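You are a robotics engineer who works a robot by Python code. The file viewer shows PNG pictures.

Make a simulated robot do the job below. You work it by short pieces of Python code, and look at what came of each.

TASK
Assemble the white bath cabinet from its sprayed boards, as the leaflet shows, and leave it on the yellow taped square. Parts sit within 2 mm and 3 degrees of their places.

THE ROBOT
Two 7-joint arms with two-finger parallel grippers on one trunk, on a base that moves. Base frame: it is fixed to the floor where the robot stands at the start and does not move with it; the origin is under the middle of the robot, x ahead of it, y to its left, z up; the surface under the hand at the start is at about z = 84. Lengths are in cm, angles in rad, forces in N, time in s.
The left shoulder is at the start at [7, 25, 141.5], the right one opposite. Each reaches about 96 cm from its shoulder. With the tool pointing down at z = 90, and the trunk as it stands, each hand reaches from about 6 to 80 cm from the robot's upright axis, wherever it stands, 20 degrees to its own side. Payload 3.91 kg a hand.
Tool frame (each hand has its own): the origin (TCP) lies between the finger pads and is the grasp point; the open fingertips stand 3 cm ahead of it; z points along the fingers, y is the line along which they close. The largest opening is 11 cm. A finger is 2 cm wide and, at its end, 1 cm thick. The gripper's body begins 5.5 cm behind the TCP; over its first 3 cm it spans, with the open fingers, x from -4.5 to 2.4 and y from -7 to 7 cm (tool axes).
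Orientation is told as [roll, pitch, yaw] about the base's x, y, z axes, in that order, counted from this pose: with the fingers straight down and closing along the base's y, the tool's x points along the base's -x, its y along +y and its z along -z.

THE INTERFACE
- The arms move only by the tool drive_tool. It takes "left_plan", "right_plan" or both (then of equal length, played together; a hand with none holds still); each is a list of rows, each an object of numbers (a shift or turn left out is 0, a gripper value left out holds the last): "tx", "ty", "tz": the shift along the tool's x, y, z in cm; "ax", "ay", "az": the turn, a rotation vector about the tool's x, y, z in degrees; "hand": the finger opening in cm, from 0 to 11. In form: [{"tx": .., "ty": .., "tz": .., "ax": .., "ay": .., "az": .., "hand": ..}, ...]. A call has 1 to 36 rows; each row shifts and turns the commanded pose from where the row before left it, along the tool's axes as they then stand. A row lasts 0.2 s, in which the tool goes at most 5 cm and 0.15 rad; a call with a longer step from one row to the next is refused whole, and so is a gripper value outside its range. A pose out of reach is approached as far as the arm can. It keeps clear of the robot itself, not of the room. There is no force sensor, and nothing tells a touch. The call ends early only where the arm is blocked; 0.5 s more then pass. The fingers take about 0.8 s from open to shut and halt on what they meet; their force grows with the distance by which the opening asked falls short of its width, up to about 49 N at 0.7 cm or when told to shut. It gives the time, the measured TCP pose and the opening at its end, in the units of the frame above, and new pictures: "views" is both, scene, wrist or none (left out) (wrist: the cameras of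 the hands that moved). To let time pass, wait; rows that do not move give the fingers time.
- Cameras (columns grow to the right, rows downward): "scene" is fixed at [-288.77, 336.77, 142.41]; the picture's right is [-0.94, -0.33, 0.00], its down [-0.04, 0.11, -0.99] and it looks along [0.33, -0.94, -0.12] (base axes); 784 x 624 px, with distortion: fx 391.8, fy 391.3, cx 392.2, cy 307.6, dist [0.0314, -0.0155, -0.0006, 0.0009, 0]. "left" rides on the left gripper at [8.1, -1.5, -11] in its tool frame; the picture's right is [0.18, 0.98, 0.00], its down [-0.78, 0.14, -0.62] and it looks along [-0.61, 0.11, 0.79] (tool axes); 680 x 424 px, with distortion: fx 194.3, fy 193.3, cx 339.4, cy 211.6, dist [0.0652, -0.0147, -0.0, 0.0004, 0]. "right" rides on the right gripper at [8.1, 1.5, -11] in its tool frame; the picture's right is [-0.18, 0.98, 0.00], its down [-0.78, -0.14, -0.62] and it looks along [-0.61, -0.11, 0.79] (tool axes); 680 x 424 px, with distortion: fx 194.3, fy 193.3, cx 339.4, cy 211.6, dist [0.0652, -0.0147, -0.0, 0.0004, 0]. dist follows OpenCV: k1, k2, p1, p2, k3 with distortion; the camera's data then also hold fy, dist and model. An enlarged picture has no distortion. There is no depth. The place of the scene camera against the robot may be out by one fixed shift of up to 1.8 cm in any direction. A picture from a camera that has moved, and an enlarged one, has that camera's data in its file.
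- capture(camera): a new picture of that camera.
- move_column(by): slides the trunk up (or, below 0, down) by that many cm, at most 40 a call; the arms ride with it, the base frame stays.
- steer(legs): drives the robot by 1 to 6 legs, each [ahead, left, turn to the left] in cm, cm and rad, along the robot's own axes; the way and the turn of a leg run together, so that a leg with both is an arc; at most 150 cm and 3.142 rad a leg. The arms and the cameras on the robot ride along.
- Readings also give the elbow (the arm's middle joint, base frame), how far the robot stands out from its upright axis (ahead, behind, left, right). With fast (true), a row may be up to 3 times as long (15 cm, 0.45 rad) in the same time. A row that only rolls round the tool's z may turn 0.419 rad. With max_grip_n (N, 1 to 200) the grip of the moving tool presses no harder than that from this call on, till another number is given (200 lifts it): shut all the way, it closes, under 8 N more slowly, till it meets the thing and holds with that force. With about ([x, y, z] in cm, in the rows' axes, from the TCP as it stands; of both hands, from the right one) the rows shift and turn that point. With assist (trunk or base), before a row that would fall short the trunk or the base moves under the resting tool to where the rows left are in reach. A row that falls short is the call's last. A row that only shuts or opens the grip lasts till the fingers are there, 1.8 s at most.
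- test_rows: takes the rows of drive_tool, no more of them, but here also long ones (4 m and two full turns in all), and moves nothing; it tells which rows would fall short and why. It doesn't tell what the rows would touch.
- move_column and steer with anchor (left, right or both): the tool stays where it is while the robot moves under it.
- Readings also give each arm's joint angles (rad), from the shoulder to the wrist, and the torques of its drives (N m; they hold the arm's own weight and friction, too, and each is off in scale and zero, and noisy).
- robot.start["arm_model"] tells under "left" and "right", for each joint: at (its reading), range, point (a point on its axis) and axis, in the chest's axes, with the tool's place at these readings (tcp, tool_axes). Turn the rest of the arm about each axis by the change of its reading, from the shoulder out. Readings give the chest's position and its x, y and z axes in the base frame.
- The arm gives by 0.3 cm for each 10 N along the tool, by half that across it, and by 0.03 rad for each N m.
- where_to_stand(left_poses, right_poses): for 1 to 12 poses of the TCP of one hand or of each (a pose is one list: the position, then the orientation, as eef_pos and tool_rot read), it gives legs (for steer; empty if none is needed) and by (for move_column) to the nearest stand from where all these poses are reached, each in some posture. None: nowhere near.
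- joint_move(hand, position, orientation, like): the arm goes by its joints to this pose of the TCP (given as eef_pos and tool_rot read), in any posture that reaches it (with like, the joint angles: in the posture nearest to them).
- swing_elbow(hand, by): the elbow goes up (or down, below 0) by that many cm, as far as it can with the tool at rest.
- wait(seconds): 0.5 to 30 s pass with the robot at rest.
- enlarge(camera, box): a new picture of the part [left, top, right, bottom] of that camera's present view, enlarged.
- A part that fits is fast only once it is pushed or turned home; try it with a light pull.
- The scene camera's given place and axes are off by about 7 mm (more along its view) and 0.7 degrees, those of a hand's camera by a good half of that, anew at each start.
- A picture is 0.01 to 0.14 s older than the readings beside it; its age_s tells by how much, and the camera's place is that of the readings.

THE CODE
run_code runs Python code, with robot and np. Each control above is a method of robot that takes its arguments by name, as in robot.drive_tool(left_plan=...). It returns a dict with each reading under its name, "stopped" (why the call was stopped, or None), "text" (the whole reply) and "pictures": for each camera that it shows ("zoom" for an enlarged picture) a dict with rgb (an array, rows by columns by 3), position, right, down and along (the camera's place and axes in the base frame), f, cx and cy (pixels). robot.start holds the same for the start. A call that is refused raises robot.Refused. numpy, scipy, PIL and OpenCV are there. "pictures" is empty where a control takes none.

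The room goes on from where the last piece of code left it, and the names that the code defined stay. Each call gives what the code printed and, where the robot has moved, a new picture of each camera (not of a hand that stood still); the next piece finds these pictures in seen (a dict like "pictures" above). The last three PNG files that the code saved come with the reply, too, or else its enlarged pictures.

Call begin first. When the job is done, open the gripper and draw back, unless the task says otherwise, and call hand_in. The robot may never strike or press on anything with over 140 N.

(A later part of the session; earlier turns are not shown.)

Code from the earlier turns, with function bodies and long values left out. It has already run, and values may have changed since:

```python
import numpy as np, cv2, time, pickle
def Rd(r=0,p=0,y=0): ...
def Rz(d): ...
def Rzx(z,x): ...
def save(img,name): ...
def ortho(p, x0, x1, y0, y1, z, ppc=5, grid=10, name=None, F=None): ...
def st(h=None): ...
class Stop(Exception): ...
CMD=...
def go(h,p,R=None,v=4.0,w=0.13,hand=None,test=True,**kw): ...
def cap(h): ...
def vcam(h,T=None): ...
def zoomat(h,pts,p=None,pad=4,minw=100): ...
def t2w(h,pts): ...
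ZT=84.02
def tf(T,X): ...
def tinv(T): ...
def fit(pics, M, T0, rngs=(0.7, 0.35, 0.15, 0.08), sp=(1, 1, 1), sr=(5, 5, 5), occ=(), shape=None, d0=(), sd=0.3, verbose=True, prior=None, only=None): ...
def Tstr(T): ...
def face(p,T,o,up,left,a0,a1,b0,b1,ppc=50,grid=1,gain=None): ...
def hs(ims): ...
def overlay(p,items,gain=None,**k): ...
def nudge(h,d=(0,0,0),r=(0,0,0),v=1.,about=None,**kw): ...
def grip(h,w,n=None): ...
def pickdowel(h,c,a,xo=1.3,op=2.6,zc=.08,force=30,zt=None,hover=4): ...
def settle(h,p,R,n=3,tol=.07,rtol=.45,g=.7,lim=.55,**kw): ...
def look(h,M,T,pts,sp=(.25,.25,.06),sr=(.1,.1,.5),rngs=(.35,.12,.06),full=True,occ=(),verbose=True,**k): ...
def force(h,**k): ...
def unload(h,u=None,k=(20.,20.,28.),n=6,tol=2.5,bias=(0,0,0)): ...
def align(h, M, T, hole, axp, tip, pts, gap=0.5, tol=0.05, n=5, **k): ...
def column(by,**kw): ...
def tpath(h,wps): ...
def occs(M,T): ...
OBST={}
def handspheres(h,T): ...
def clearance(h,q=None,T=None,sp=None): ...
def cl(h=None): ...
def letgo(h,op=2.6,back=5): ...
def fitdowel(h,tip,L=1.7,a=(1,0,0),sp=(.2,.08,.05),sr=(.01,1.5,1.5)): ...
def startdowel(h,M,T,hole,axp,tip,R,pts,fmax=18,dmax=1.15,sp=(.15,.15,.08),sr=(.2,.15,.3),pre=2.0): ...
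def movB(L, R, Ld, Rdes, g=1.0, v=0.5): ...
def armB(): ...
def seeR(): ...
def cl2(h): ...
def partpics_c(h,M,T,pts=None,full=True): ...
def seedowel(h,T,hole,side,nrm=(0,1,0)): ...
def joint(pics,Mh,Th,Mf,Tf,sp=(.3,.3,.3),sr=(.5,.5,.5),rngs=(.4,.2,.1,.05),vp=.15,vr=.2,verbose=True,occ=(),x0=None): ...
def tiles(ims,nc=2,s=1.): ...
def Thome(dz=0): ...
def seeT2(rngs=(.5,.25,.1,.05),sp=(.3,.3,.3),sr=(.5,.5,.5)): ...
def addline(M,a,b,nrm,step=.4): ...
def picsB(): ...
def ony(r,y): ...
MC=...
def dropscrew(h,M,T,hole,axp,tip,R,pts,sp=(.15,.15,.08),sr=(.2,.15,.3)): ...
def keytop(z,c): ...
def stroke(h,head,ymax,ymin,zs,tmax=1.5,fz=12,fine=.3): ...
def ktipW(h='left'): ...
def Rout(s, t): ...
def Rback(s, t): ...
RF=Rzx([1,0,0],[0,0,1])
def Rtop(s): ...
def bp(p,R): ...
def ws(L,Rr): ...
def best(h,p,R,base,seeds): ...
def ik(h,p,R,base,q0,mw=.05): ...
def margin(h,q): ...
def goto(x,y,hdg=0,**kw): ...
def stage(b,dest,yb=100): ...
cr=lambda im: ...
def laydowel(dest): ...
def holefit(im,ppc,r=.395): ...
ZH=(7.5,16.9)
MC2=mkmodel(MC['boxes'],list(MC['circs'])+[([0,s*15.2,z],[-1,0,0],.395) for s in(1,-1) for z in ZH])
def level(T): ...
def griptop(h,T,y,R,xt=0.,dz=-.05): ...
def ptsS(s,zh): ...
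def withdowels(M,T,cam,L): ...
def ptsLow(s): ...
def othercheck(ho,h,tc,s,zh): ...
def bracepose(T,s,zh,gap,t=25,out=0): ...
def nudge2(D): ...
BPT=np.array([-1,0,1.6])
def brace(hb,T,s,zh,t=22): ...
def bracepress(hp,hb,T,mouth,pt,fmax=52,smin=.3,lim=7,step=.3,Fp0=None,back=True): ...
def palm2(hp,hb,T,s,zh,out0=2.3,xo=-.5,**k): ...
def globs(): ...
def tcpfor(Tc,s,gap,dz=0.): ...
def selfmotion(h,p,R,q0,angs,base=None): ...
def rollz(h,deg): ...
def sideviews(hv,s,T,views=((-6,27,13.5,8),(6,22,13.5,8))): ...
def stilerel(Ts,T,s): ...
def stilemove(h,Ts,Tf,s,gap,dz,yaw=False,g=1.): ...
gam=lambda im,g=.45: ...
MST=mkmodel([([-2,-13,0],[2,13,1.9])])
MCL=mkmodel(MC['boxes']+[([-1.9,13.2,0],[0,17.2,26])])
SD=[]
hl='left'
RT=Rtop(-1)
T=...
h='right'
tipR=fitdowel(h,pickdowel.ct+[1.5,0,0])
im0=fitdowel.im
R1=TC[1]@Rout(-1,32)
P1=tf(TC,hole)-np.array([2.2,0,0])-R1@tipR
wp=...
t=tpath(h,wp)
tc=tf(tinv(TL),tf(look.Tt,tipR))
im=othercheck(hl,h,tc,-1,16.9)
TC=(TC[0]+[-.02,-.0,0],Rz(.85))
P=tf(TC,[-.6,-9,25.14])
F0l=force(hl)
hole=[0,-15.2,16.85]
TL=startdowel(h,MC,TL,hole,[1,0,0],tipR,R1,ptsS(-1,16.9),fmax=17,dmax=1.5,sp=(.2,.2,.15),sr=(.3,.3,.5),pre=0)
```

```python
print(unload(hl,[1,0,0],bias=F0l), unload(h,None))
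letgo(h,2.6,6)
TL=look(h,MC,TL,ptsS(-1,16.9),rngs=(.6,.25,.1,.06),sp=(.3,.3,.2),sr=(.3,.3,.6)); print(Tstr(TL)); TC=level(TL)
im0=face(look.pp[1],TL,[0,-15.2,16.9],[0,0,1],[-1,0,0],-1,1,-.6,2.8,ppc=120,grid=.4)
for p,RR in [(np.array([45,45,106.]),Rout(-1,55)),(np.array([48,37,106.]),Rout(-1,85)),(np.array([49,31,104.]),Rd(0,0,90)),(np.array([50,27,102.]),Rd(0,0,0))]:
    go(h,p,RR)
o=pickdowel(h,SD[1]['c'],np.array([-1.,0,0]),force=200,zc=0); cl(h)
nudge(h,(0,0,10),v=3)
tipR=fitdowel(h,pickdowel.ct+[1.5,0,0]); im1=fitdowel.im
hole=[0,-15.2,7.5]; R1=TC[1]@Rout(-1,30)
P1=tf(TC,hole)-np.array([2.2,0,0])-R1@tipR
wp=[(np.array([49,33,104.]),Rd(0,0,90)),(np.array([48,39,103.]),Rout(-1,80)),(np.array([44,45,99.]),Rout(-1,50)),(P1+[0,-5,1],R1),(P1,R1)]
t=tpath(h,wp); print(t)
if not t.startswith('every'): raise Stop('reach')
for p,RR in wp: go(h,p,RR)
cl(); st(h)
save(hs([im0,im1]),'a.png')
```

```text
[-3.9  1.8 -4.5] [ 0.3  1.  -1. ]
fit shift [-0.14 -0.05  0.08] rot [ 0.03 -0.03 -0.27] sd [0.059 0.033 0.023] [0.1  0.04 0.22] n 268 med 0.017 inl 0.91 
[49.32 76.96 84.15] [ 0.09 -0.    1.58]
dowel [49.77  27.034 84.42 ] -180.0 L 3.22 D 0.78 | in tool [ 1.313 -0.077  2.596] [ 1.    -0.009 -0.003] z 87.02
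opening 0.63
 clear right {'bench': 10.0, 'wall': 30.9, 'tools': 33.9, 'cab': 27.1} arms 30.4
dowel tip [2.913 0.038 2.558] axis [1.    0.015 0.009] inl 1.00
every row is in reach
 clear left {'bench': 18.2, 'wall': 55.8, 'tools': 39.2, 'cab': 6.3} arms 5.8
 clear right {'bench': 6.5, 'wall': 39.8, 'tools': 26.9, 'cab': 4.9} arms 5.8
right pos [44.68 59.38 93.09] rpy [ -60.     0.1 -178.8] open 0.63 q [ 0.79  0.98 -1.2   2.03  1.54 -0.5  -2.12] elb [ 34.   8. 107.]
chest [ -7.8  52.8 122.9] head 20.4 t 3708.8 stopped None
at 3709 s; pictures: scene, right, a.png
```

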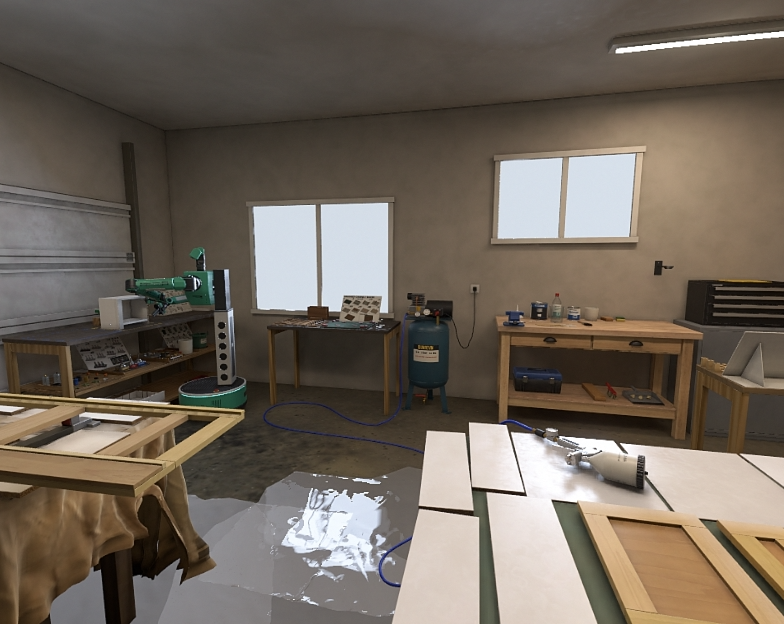

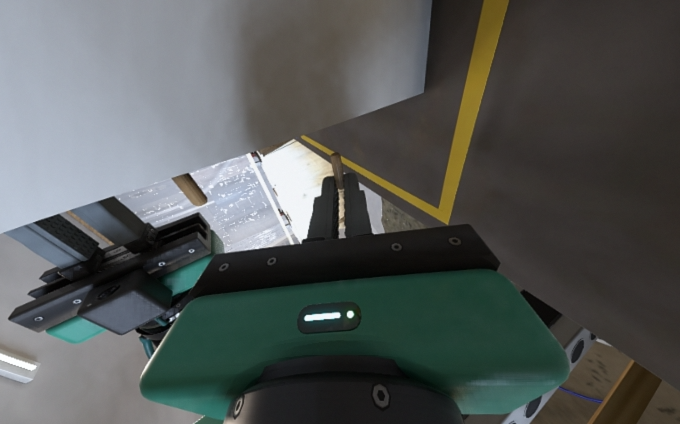

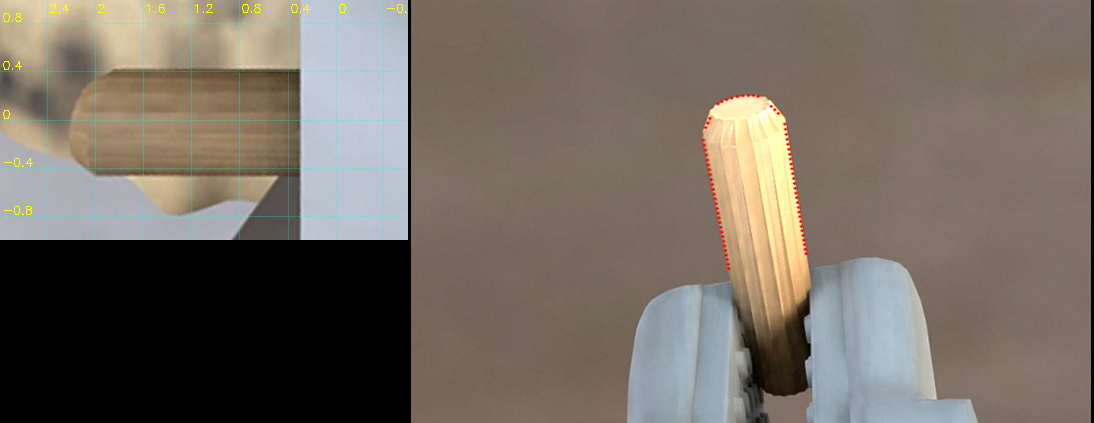

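```python
MCd=withdowels(MC,TC,vcam(h)['position'],[(-15.2,16.9,2.12)])
TL=look(h,MCd,TC,ptsLow(-1),rngs=(.5,.25,.1,.06),sp=(.25,.25,.15),sr=(.3,.3,.5))
go(h,tf(TL,hole)-np.array([.9,0,0])-R1@tipR,R1,v=1)
MCd=withdowels(MC,TL,vcam(h)['position'],[(-15.2,16.9,2.12)])
TL,gap=align(h,MCd,TL,hole,[1,0,0],tipR,ptsLow(-1),gap=.55,tol=.06,sp=(.25,.25,.15),sr=(.3,.3,.5),rngs=(.4,.2,.1,.06))
tc=tf(tinv(TL),tf(look.Tt,tipR)); print('tip in cabinet',tc.round(2),Tstr(TL))
im=othercheck(hl,h,tc,-1,7.5)
save(tiles([overlay(p,[(MCd,TL)]) for p in look.pp[1:]]+[im],2),'a.png')
```

```text
fit shift [ 0.01 -0.08  0.03] rot [ 0.12 -0.02 -0.15] sd [0.063 0.045 0.03 ] [0.19 0.07 0.23] n 298 med 0.007 inl 0.94 
  align lat [ 0.   -0.05  0.23] gap 0.89 sd [0.06 0.04 0.03] inl 0.94
  align lat [0.   0.03 0.16] gap 0.58 sd [0.06 0.04 0.03] inl 0.93
  align lat [ 0.    0.04 -0.03] gap 0.57 sd [0.06 0.04 0.02] inl 0.94
tip in cabinet [ -0.57 -15.16   7.47] [49.3  76.93 84.08] [0.3  0.12 1.48]
fit shift [-0.1   0.01 -0.07] rot [0.02 0.11 0.24] sd [0.051 0.039 0.011] [0.11 0.1  0.17] n 220 med 0.010 inl 0.82
at 3711 s; pictures: scene, right, a.png
```

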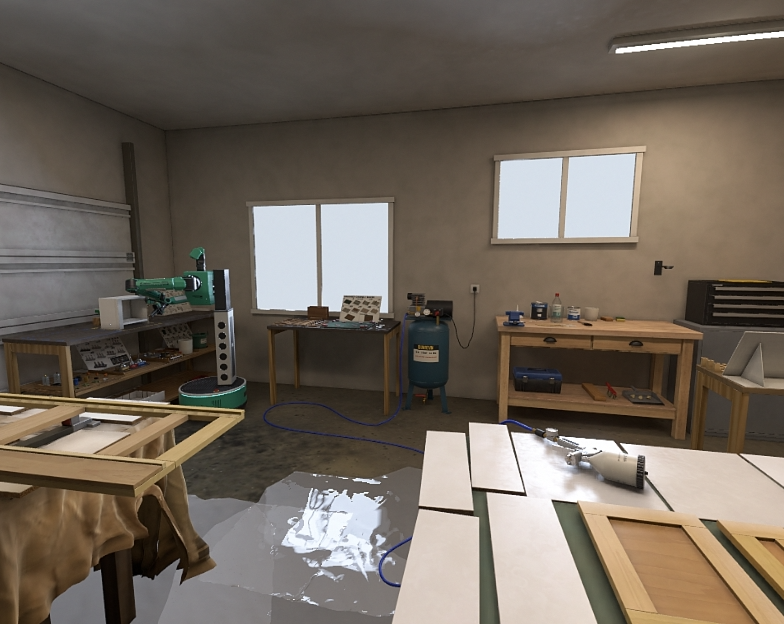

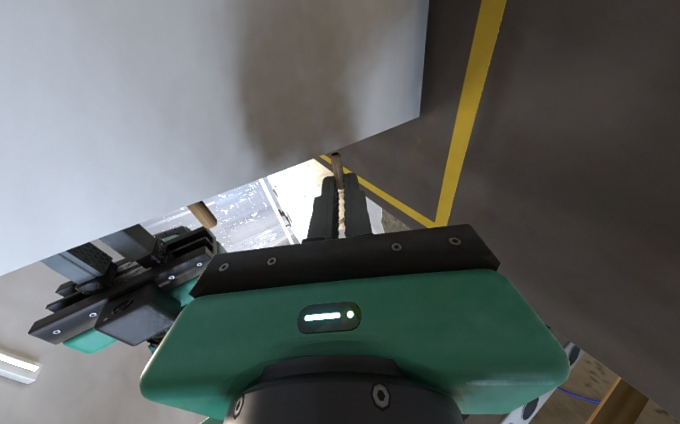

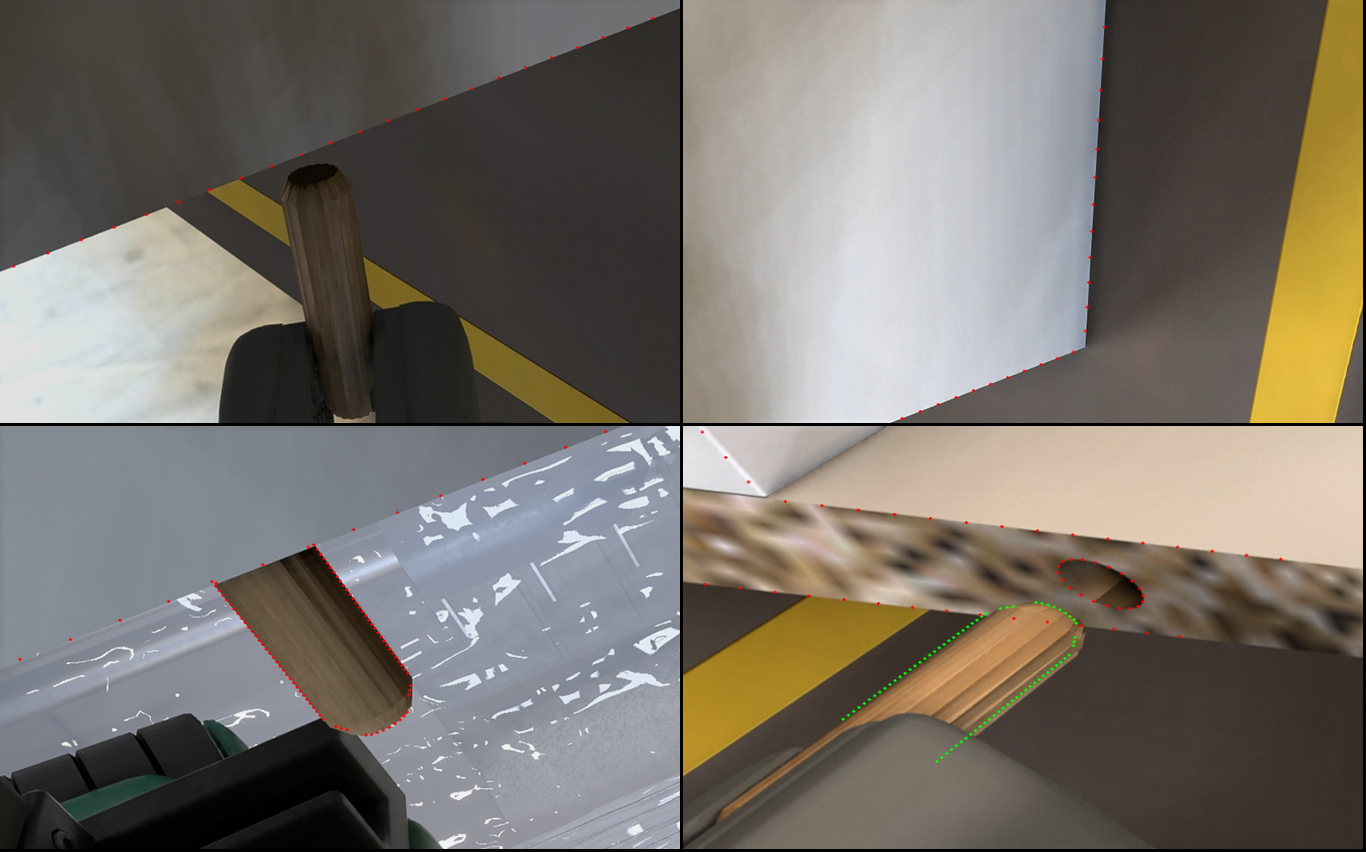

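```python
hole=[0,-15.15,7.47]
TL=startdowel(h,MCd,TL,hole,[1,0,0],tipR,R1,ptsLow(-1),fmax=17,dmax=1.5,sp=(.2,.2,.15),sr=(.3,.3,.5),pre=0)
print(unload(hl,[1,0,0],bias=F0l), unload(h,None))
letgo(h,2.6,7)
grip(hl,4.5); nudge(hl,(-7,0,0),v=2)
go(hl,tf(TC,[-9,-15,14]),TC[1]@RT); cl()
p=cap(hl); zs=[zoomat(hl,tf(TC,[[-2.5,-15.2,zc-2.5],[0,-15.2,zc+2.5]])) for zc in(2,7.5,16.9,24.4)]
T=fit([p]+zs,MC,TC,rngs=(.8,.4,.2,.12,.06),sp=(.3,.3,.2),sr=(.3,.3,1.5)); print(Tstr(T))
pl=cap(h); Tb=fit([p,pl]+zs,MC,T,rngs=(.3,.12,.06),sp=(.3,.3,.2),sr=(.2,.2,1.5)); print(Tstr(Tb))
save(tiles([overlay(p,[(MC,Tb)]),overlay(pl,[(MC,Tb)]),zs[1]['rgb'],zs[2]['rgb']],2),'a.png')
```

```text
align lat [ 0.   -0.01  0.  ] gap 0.57 sd [0.06 0.04 0.02] inl 0.94
  align lat [ 0.   -0.02  0.02] gap 0.27 sd [0.06 0.04 0.02] inl 0.94
0.02:0 0.26:0 0.26:3 0.30:7 0.59:7 0.67:7 0.85:12 1.02:11 1.16:13 1.34:14 1.46:15 1.50:16 depth 1.13 [ 0.    0.06 -0.07] [16.4 -0.6  0.2]
[-0.6 -0.6 -6.9] [ 0.6  2.3 -0.1]
 clear left {'bench': 7.8, 'wall': 63.9, 'tools': 45.7, 'cab': 14.4} arms 11.4
 clear right {'bench': 9.6, 'wall': 36.1, 'tools': 26.2, 'cab': 9.4} arms 11.4
fit shift [ 0.17 -0.05  0.  ] rot [0.18 0.19 0.03] sd [0.022 0.014 0.007] [0.03 0.07 0.1 ] n 542 med 0.013 inl 0.82 
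[49.46 76.94 84.05] [0.19 0.18 1.61]
fit shift [-0.02 -0.03  0.05] rot [ 0.01 -0.04 -0.02] sd [0.041 0.036 0.035] [0.06 0.06 0.11] n 667 med 0.010 inl 0.85 
[49.45 76.92 84.1 ] [0.2  0.15 1.59]
at 3727 s; pictures: scene, right, left, a.png
```

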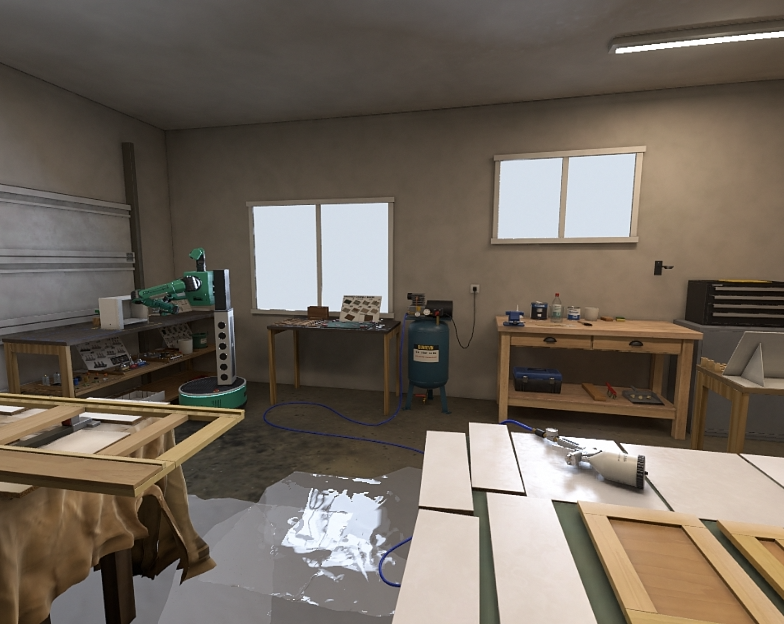

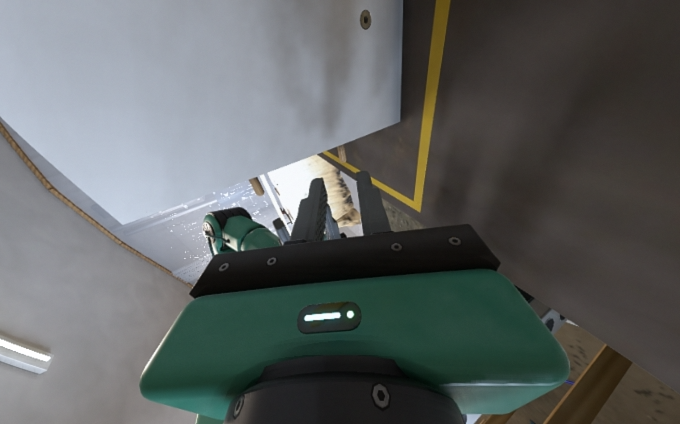

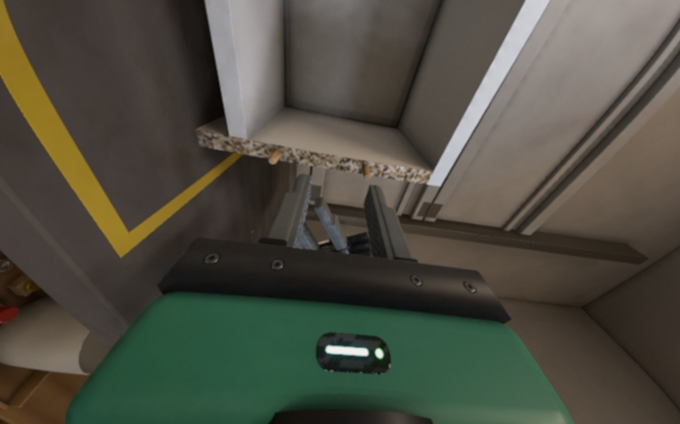

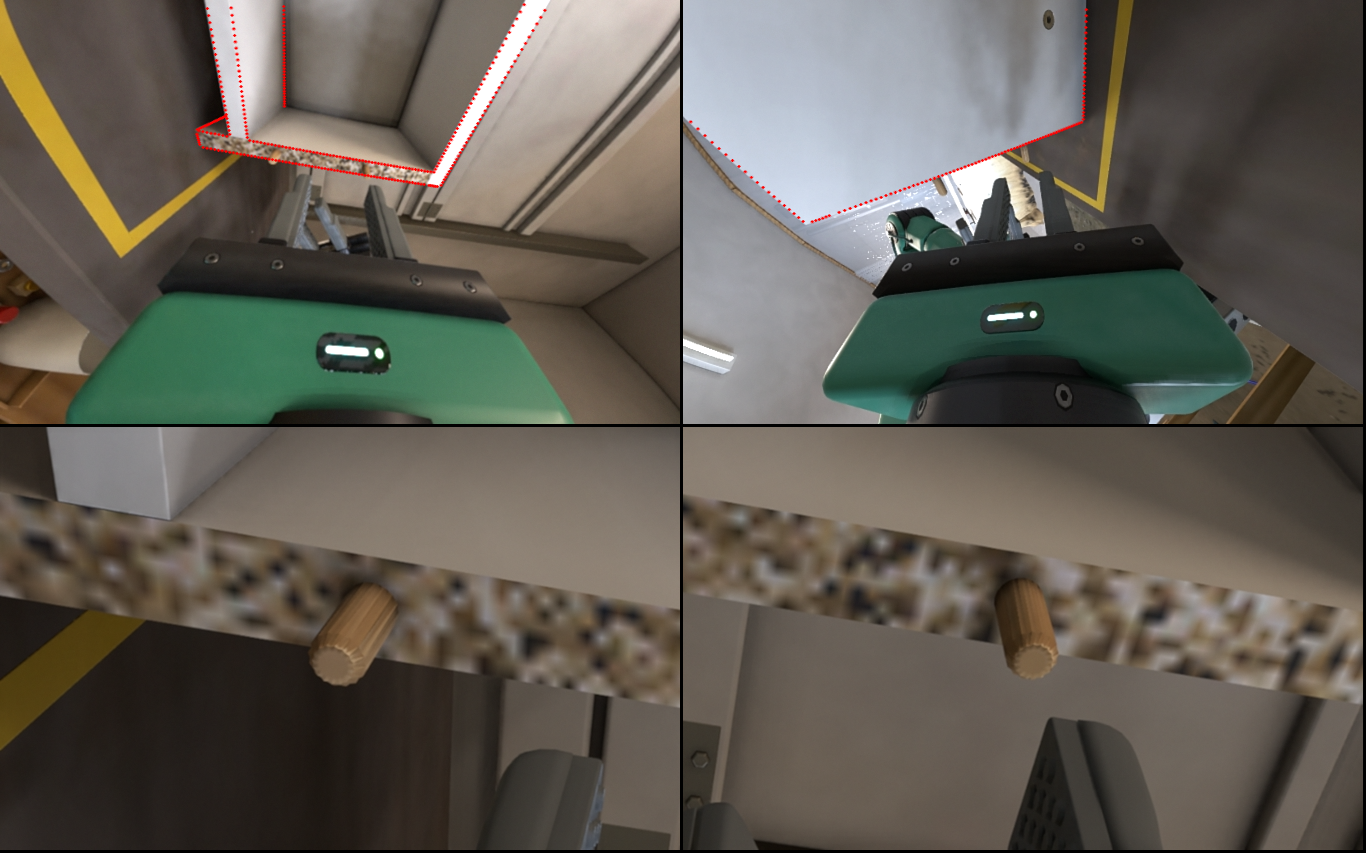

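```python
TC=level(Tb); OBST['cab']=occs(MCL,TC)
for zh,t in((16.9,20),(7.5,25)):
    P,R=bracepose(TC,-1,zh,1.2,t=t); print(clearance(h,sp=handspheres(h,(P,R))))
P,R=bracepose(TC,-1,16.9,1.2,t=20); P0,_=bracepose(TC,-1,16.9,1.2,t=20,out=6)
t=tpath(h,[(CMD[h][0]+[0,-1,7],R),(P0,R),(P,R)]); print(t)
print(tpath(hl,[(tf(TC,[-9,-15.2,17.4]),TC[1]@RF),(tf(TC,[5,-15.2,17.4]),TC[1]@RF),(tf(TC,[-9,-15.2,8]),TC[1]@RF),(tf(TC,[5,-15.2,8]),TC[1]@RF)]))
go(h,CMD[h][0]+[0,-1,7],R,hand=0); go(h,P0,R); cl(h)
p=cap(h); T=fit([p],MCL,TC,rngs=(.6,.3,.12,.06),sp=(.3,.3,.2),sr=(.3,.3,.5)); print(Tstr(T)); a=overlay(p,[(MCL,T)])
go(h,P,R,v=1.5); cl(h); st(h)
brace(h,TC,-1,16.9,t=20)
go(hl,tf(TC,[-9,-15.2,17.4]),TC[1]@RF,hand=5); st(hl); cl()
save(a,'a.png')
```

```text
{'bench': np.float64(13.1), 'wall': np.float64(17.9), 'tools': np.float64(6.0), 'cab': np.float64(3.9)}
{'bench': np.float64(4.6), 'wall': np.float64(17.9), 'tools': np.float64(4.7), 'cab': np.float64(3.2)}
every row is in reach
every row is in reach
 clear right {'bench': 15.7, 'wall': 18.2, 'tools': 11.8, 'cab': 10.0} arms 28.1
fit shift [-0.07 -0.06 -0.05] rot [0.14 0.07 0.29] sd [0.013 0.021 0.013] [0.06 0.06 0.04] n 569 med 0.025 inl 0.86 
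[49.38 76.84 83.98] [0.14 0.07 1.88]
 clear right {'bench': 13.8, 'wall': 18.1, 'tools': 6.5, 'cab': 4.3} arms 26.9
right pos [ 70.25  60.8  101.81] rpy [ -70.    -0.2 -178.7] open 0.0 q [ 1.01  0.66 -0.91  1.21  2.13 -0.96 -2.76] elb [ 42.  20. 106.]
chest [ -7.8  52.7 122.5] head 20.4 t 3731.4 stopped None
brace 0.44:1 0.15:1 0.17:2 -0.05:1 -0.07:5
left pos [ 41.02  61.64 101.22] rpy [-44.9  89.8 136.6] open 4.97 q [ 1.52  0.06 -2.17  2.1  -0.26 -1.79 -1.08] elb [ 27.  93. 119.]
chest [ -7.7  52.7 122.4] head 20.4 t 3738.8 stopped None
 clear left {'bench': 13.3, 'wall': 63.9, 'tools': 46.2, 'cab': 14.9} arms 25.6
 clear right {'bench': 13.6, 'wall': 19.6, 'tools': 7.4, 'cab': 4.3} arms 25.6
at 3739 s; pictures: scene, right, left, a.png
```

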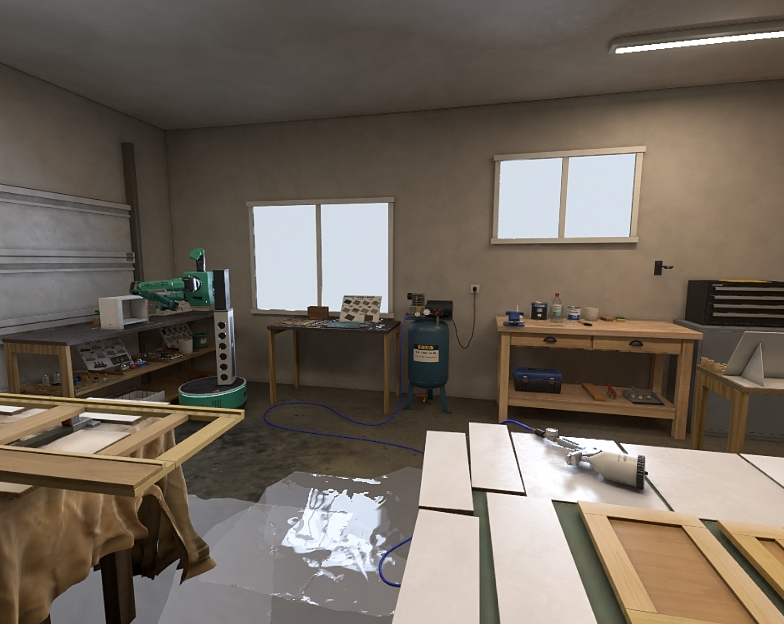

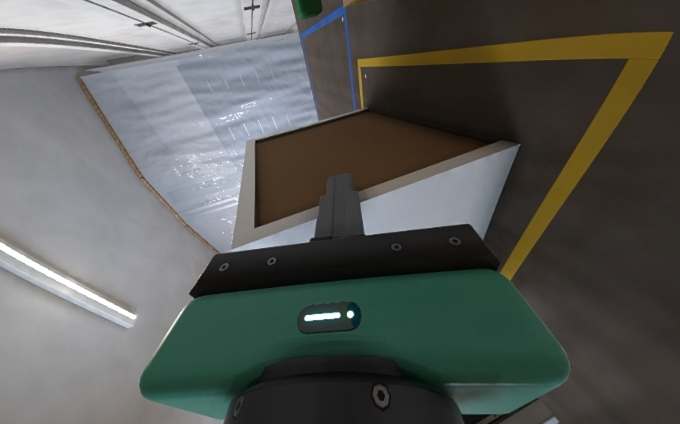

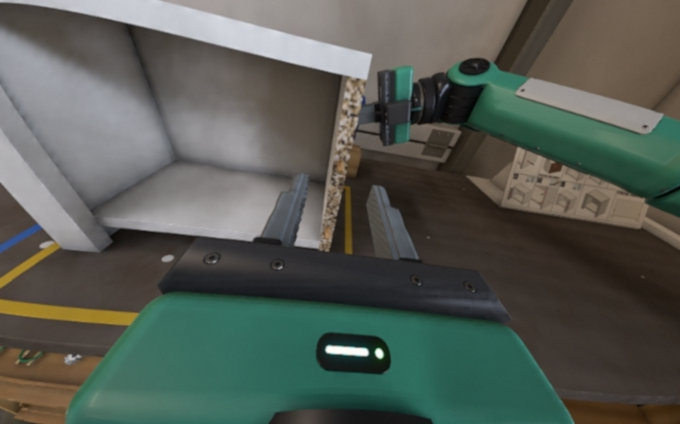

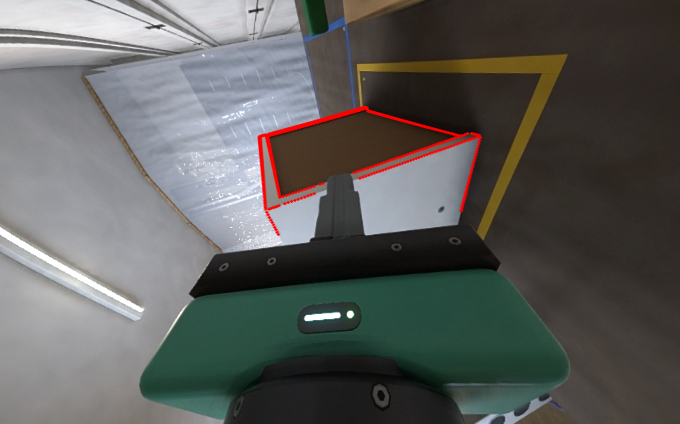

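```python
r=palm2(hl,h,TC,-1,16.9,out0=2.25,fmax=51); print(r, force(h,at=BPT))
nudge(h,(0.9,0,0))
P,R=bracepose(TC,-1,7.5,1.0,t=25); go(h,P,R,v=2.5); cl(h)
go(hl,tf(TC,[-9,-15.2,8]),TC[1]@RF,hand=5); cl(hl)
p=cap(hl); pl=cap(h); T=fit([p,pl],MCL,TC,rngs=(.5,.25,.12,.06),sp=(.3,.3,.1),sr=(.2,.2,1)); print(Tstr(T)); TC=level(T)
save(hs([overlay(p,[(MCL,T)]),overlay(pl,[(MCL,T)])]),'a.png'); st()
```

```text
clear left {'bench': 13.0, 'wall': 62.3, 'tools': 44.7, 'cab': 13.4} arms 25.8
 clear right {'bench': 13.6, 'wall': 19.5, 'tools': 7.4, 'cab': 4.3} arms 25.8
2.66:-0/4 2.25:1/3 2.14:6/7 2.11:11/8 2.12:18/13 1.94:20/16 1.86:22/22 1.62:28/24 1.55:33/27 1.43:34/34 1.14:37/38 0.96:42/38 0.69:46/44 0.78:52/50 [52.1  0.  -4.4] [-50.   -7.1   4.9] db 0.17
(np.float64(0.7794414157726876), np.float64(52.07990793453472)) [-2.3  0.3 -0.5]
 clear right {'bench': 5.2, 'wall': 18.5, 'tools': 5.5, 'cab': 3.5} arms 23.9
 clear left {'bench': 4.9, 'wall': 64.0, 'tools': 45.8, 'cab': 15.1} arms 26.6
fit shift [ 0.04 -0.2  -0.06] rot [ 0.15  0.33 -0.3 ] sd [0.035 0.035 0.034] [0.05 0.07 0.06] n 874 med 0.027 inl 0.78 
[49.41 76.8  84.01] [0.16 0.32 1.29]
left pos [40.71 61.75 91.86] rpy [  12.5   90.  -165.8] open 4.97 q [ 1.21  0.13 -2.14  1.92 -0.55 -1.69 -1.17] elb [ 23.  95. 108.]
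right pos [69.98 60.55 92.43] rpy [ -65.    -0.1 -178.4] open 0.0 q [ 0.94  0.61 -0.95  1.11  2.08 -0.95 -2.87] elb [ 40.  21. 104.]
chest [ -7.8  52.8 122.6] head 20.4 t 3758.3 stopped None
at 3758 s; pictures: scene, right, left, a.png
```

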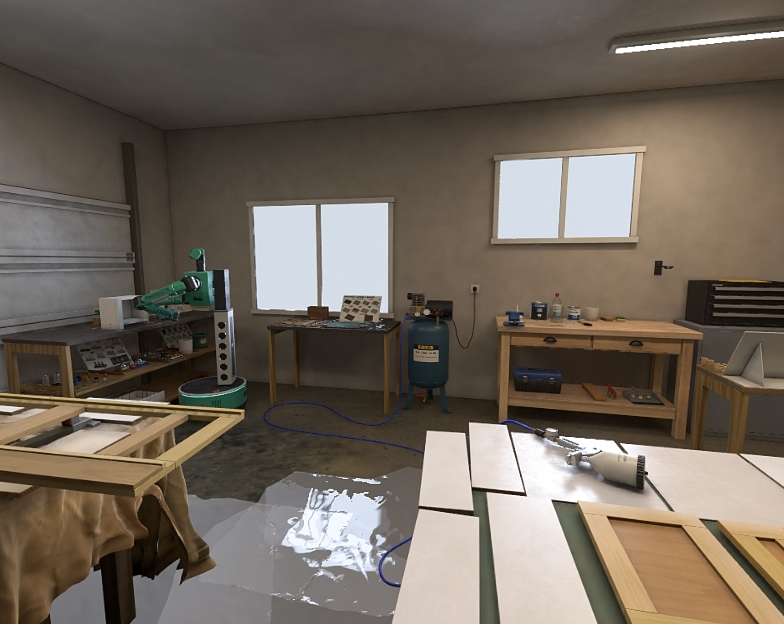

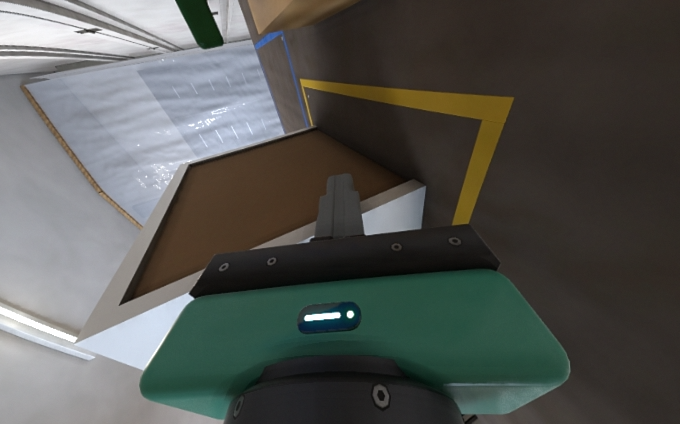

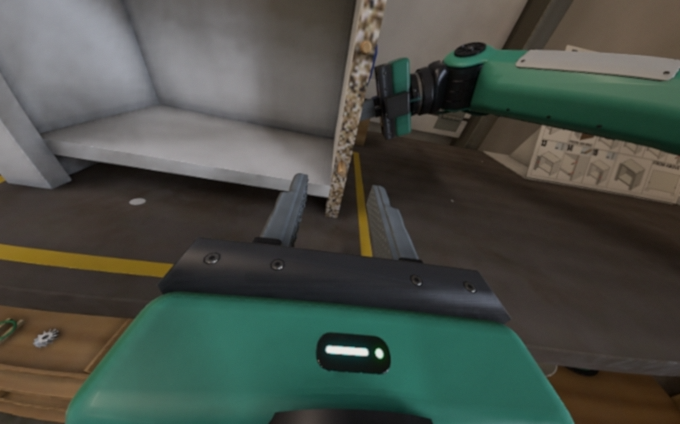

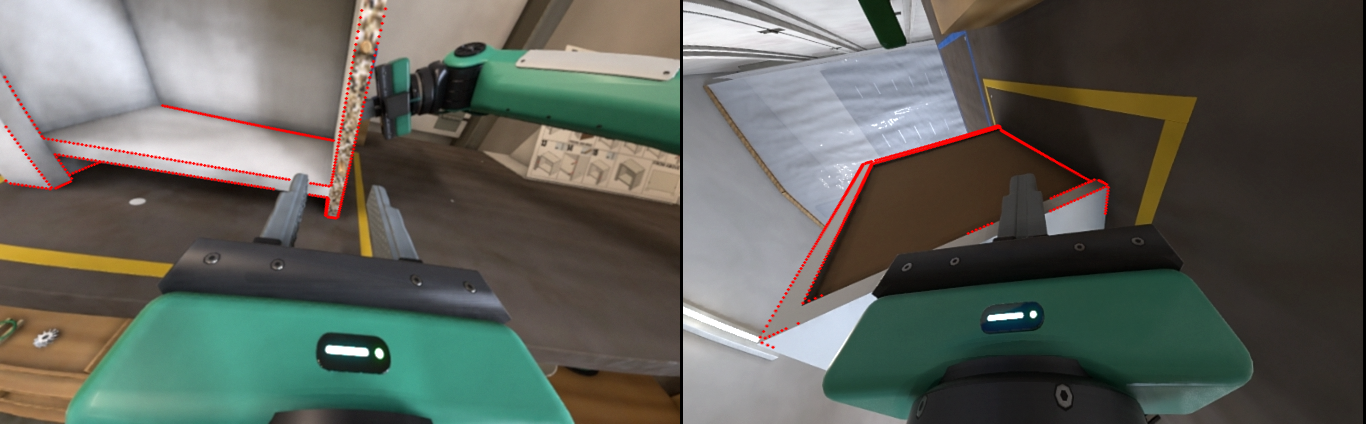

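```python
brace(h,TC,-1,7.5,t=25)
r=palm2(hl,h,TC,-1,7.5,out0=2.1,fmax=51); print(r, force(h,at=BPT))
nudge(h,(1.0,0,0)); nudge(h,-CMD[h][1][:,2]*6,v=2)
R=TC[1]@Rout(-1,10); go(h,tf(TC,[-5,-25,13]),R); cl()
p=cap(h); zs=[zoomat(h,tf(TC,[[-2.5,-15.2,zc-2],[1,-16,zc+2]])) for zc in(1,7.5,16.9,25)]
T=fit([p]+zs,MCL,TC,rngs=(.6,.3,.12,.06),sp=(.3,.3,.2),sr=(.3,.3,.5)); print(Tstr(T))
save(hs([p['rgb']]+[face(z,T,[0,-15.2,zc],[0,0,1],[-1,0,0],-1,1,-.6,2.2,ppc=120,grid=.2) for z,zc in zip(zs[1:3],ZH)]),'a.png')
```

```text
brace 0.54:-1 0.31:-1 0.12:-0 -0.03:-0 -0.14:3
 clear left {'bench': 4.1, 'wall': 62.8, 'tools': 44.6, 'cab': 13.8} arms 26.1
 clear right {'bench': 4.8, 'wall': 19.8, 'tools': 6.1, 'cab': 3.7} arms 26.1
2.28:0/1 2.25:5/4 2.22:13/6 2.14:16/11 2.18:20/13 1.88:21/18 1.76:28/22 1.48:28/26 1.43:33/33 1.21:38/36 1.08:42/40 0.84:48/45 0.92:56/48 [55.8 -2.9 -9.1] [-47.7  -4.9   7.1] db 0.22
(np.float64(0.9200598866311328), np.float64(55.72032793497792)) [-3.   0.4  0.5]
 clear left {'bench': 4.5, 'wall': 63.4, 'tools': 45.2, 'cab': 14.4} arms 11.3
 clear right {'bench': 7.8, 'wall': 34.9, 'tools': 29.7, 'cab': 14.5} arms 11.3
fit shift [-0.1  -0.22 -0.08] rot [-0.06  0.01 -0.58] sd [0.082 0.033 0.04 ] [0.28 0.06 0.27] n 214 med 0.008 inl 0.96 
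[49.29 76.66 83.94] [-0.06  0.01  0.71]
at 3783 s; pictures: scene, right, left, a.png
```

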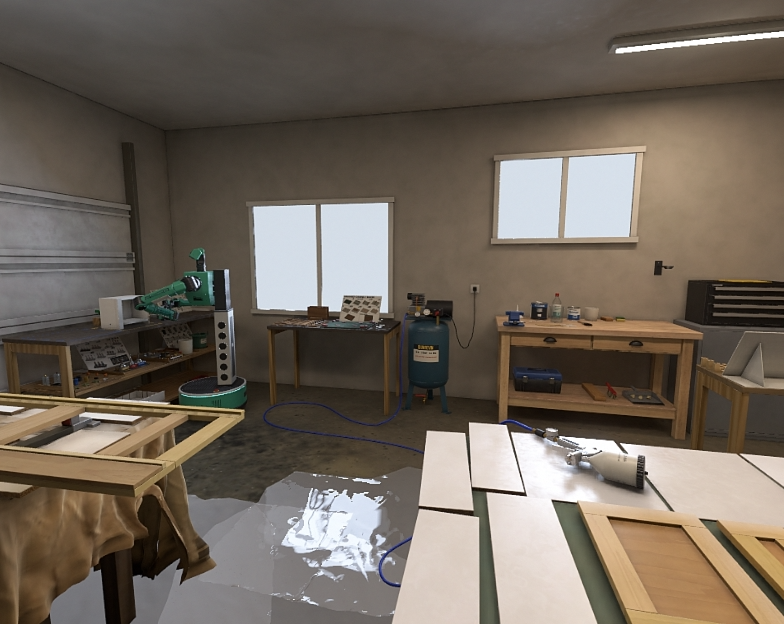

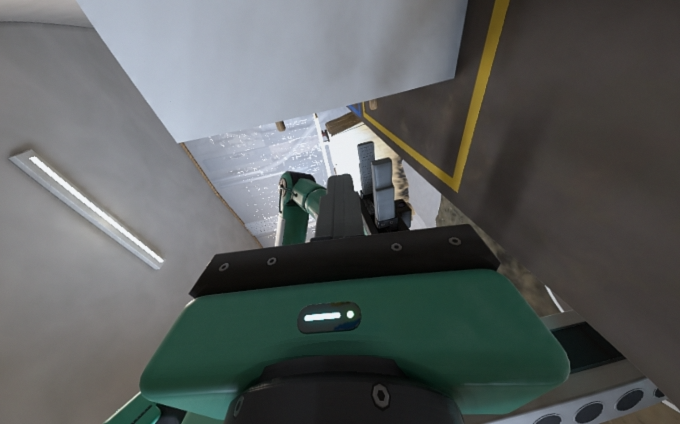

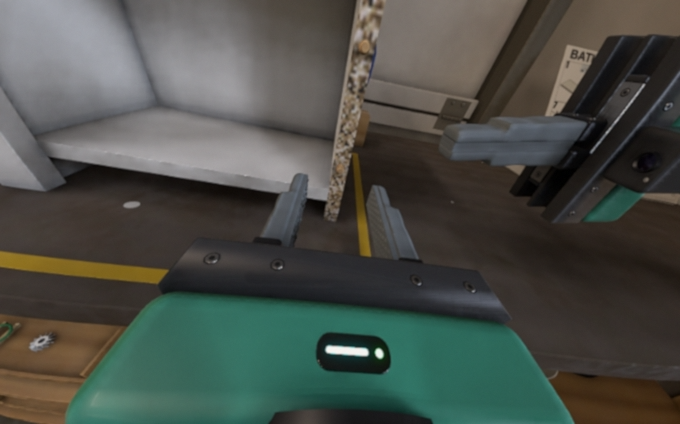

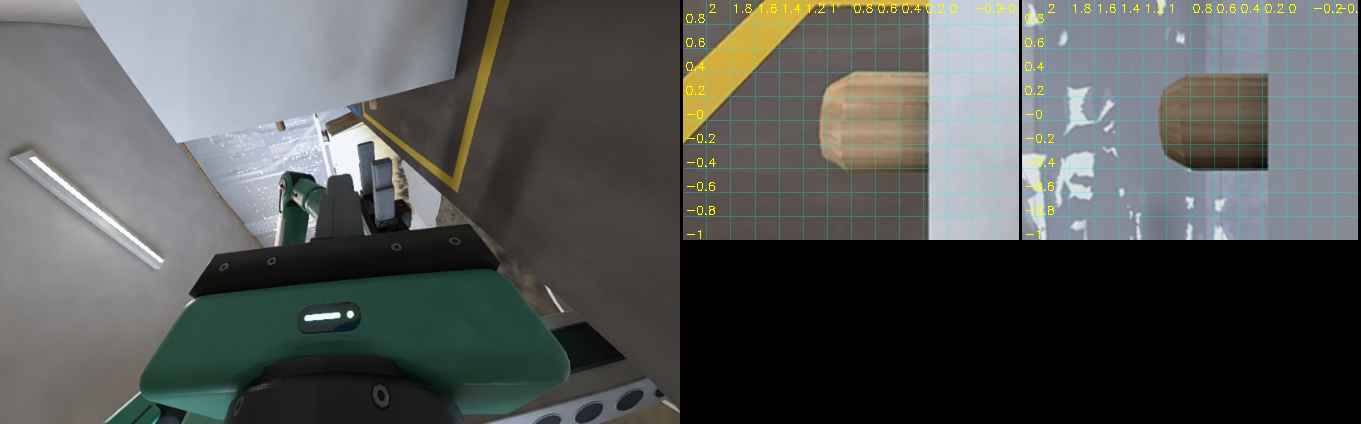

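```python
TC=(np.array([49.3,76.72,ZT]),Rz(.9)); OBST['cab']=occs(MCL,TC)
for p,RR in [(np.array([44,45,106.]),Rout(-1,45)),(np.array([46,39,108.]),Rout(-1,85)),(np.array([46,33,108.]),Rd(0,0,90)),(np.array([46,27,108.]),Rd(0,0,0))]: go(h,p,RR)
for p,RR in [(np.array([36,73.6,102.]),RT),(np.array([35,77.6,110.]),Rzx([1,0,0],[0,.7,-.7])),(np.array([34,83.6,112.]),Rd(0,-45,20)),(np.array([28,95,120.]),Rd(0,0,20))]: go(hl,p,RR)
column(6); goto(3.5,42,20); cl()
go(h,np.array([60,0,108.]),Rd(0,0,0)); cl(h)
go(h,np.array([66,-18,104.]),Rd(0,0,0)); cl(h); p1=cap(h)
go(h,np.array([64,-22,102.]),Rd(0,0,-60)); cl(h); p2=cap(h); st(h)
save(hs([ortho(p1,50,90,-42,-20,ZT+1.9,15,5),ortho(p2,50,90,-42,-20,ZT+1.9,15,5)]),'a.png')
```

```text
chest z 128.6 None
base [ 3.529 42.531  0.359] None
 clear left {'bench': 44.2, 'wall': 53.2, 'tools': 47.4, 'cab': 22.1} arms 37.0
 clear right {'bench': 36.0, 'wall': 18.9, 'tools': 43.0, 'cab': 38.5} arms 37.0
 clear right {'bench': 29.5, 'wall': 15.5, 'tools': 55.2, 'cab': 46.4} arms 37.0
 clear right {'bench': 25.5, 'wall': 13.4, 'tools': 70.2, 'cab': 46.6} arms 37.0
 clear right {'bench': 23.4, 'wall': 9.6, 'tools': 70.7, 'cab': 46.6} arms 37.0
right pos [ 63.9  -22.06 102.02] rpy [  0.2  -0.1 -60.3] open 0.0 q [ 0.71  1.79 -1.16  1.34  1.85 -1.18  0.95] elb [ 29. -16. 134.]
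chest [  4.3  42.6 128.7] head 20.6 t 3810.7 stopped None
at 3811 s; pictures: scene, right, left, a.png
```

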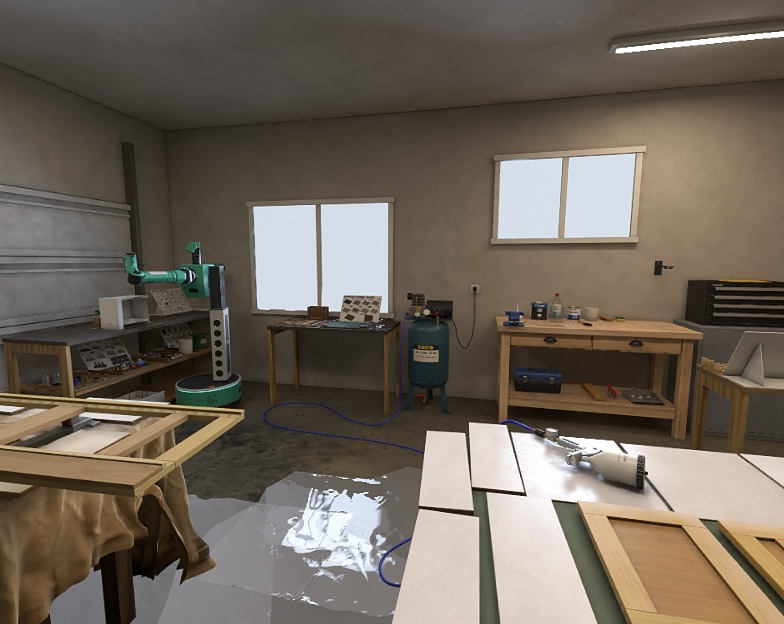

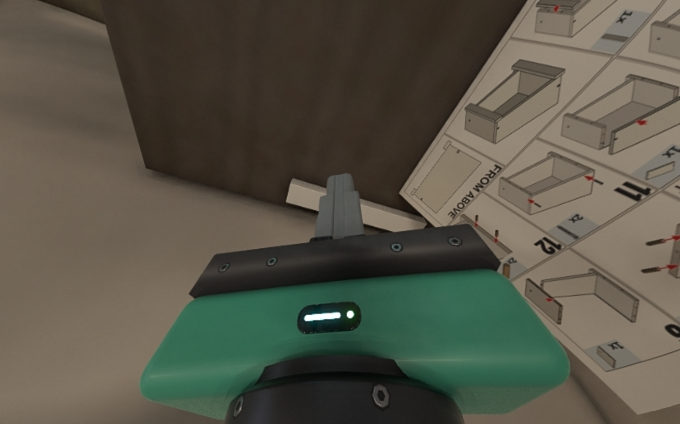

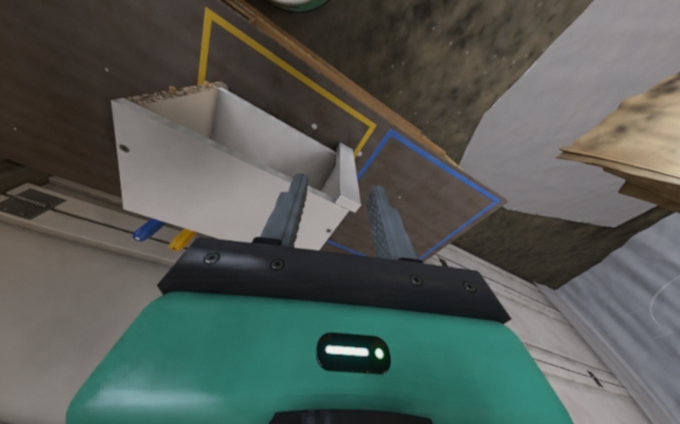

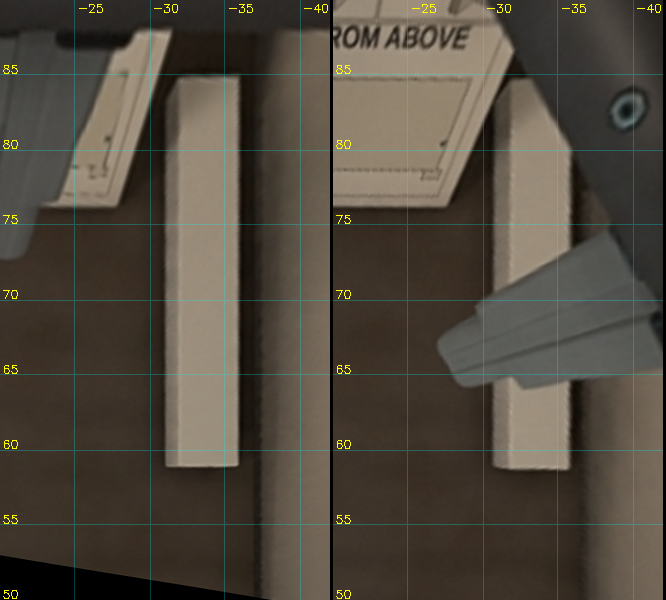

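```python
TSB=fit([p1,p2],MST,(np.array([71.8,-33.8,ZT]),Rz(90)),rngs=(.6,.25,.1,.06),sp=(.5,.5,.05),sr=(.1,.1,2)); print(Tstr(TSB))
lean=22; RL=Rzx([0,-np.sin(np.radians(lean)),-np.cos(np.radians(lean))],[0,np.cos(np.radians(lean)),-np.sin(np.radians(lean))])
cp=np.array([.9,0,3.]); C0=np.array([66.5,TSB[0][1],ZT+1.9])
P=C0-RL@cp; print(clearance(h,sp=handspheres(h,(P,RL))))
t=tpath(h,[(P+[0,6,9],RL),(P+[0,0,2],RL),(P-[0,0,.5],RL),(P+[-14,0,0],RL),(P+[-12,14,0],RL)]); print(t)
go(h,P+[0,6,9],RL,hand=7); cl(h); go(h,P+[0,0,2.5],RL,v=2); cl(h); st(h)
settle(h,P+[0,0,.8],RL,n=2,v=1.5); F0=force(h,at=cp); print(F0)
```

```text
fit shift [ 0.02 -0.09 -0.02] rot [-0.06 -0.   -0.2 ] sd [0.039 0.05  0.047] [0.1  0.1  0.11] n 371 med 0.046 inl 0.99 
[ 71.82 -33.89  84.  ] [-0.    0.06 89.8 ]
{'bench': np.float64(9.7), 'wall': np.float64(3.7), 'tools': np.float64(75.4), 'cab': np.float64(80.2)}
every row is in reach
 clear right {'bench': 18.6, 'wall': 9.2, 'tools': 70.6, 'cab': 46.6} arms 37.0
 clear right {'bench': 12.3, 'wall': 3.1, 'tools': 70.6, 'cab': 46.6} arms 37.0
right pos [ 66.58 -33.82  91.66] rpy [  0.  -22.1 -90. ] open 7.05 q [ 0.55  1.54 -1.15  0.97  1.48 -1.    1.49] elb [ 36. -15. 127.]
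chest [  4.3  42.6 128.7] head 20.6 t 3813.6 stopped None
[-0.4 -0.5 -0.6]
at 3816 s; pictures: scene, right
```

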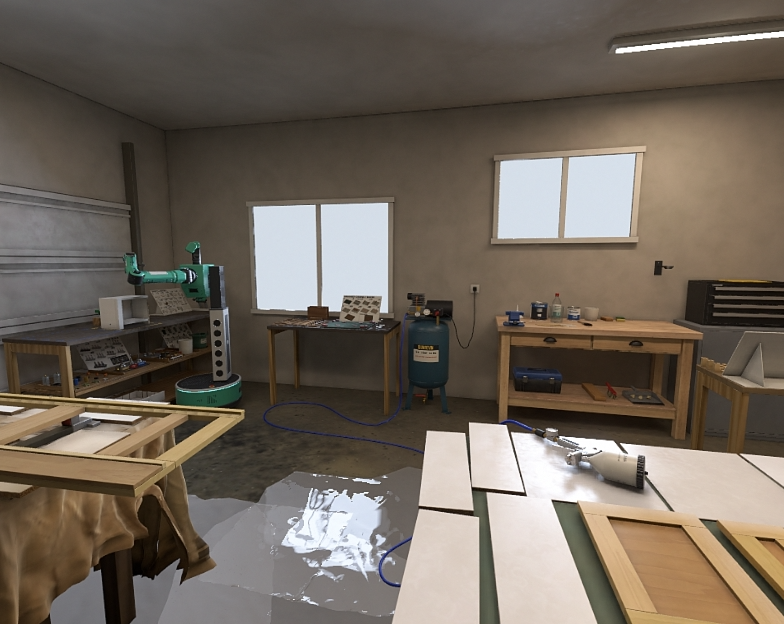

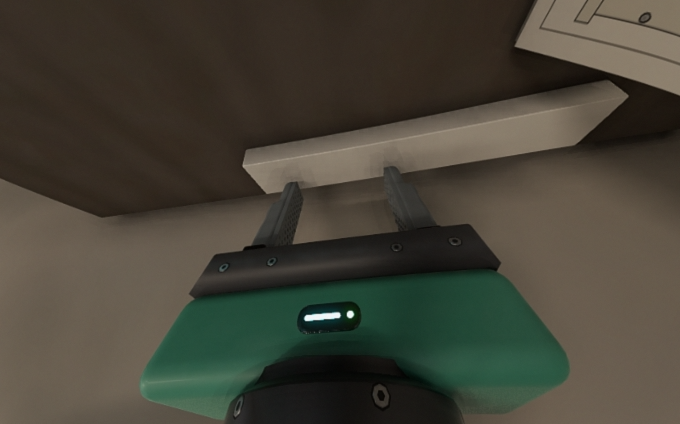

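```python
for i in range(10):
    nudge(h,(0,0,-.2),v=.5); F=force(h,at=cp)-F0
    print(t2w(h,cp).round(2),F.round(1))
    if F[2]<-9: break
def drag(d,n):
    for i in range(n):
        nudge(h,np.array(d)/n,v=.7); F=force(h,at=cp)-F0; print(t2w(h,cp).round(2),F.round(1),clearance(h)['wall'])
        if np.linalg.norm(F)>30 or clearance(h)['wall']<2: raise Stop('check')
        if F[2]>-6: nudge(h,(0,0,-.15))
        elif F[2]<-15: nudge(h,(0,0,.15))
drag((-6,.8,0),3)
a=cap(h)
```

```text
[ 66.48 -33.67  86.52] [ 1.  -0.8 -0.3]
[ 66.33 -33.78  86.15] [0.1 1.9 3.2]
[ 66.46 -33.8   86.  ] [ 0.2 -0.7  0.7]
[ 66.58 -33.66  85.99] [0.3 0.6 1.8]
[ 66.58 -33.65  85.98] [ 1.5 -0.2 -2.5]
[ 66.58 -33.64  85.98] [ 0.4  0.4 -6.6]
[ 66.57 -33.65  85.97] [  0.   -0.7 -10.3]
[ 64.46 -33.5   85.94] [-3.1  2.2 -9.8] 3.7
[ 62.46 -33.26  86.02] [-1.4  0.2 -8.8] 4.0
[ 60.56 -33.02  85.96] [-2.2  1.8 -9.9] 4.3
at 3823 s; pictures: scene, right
```

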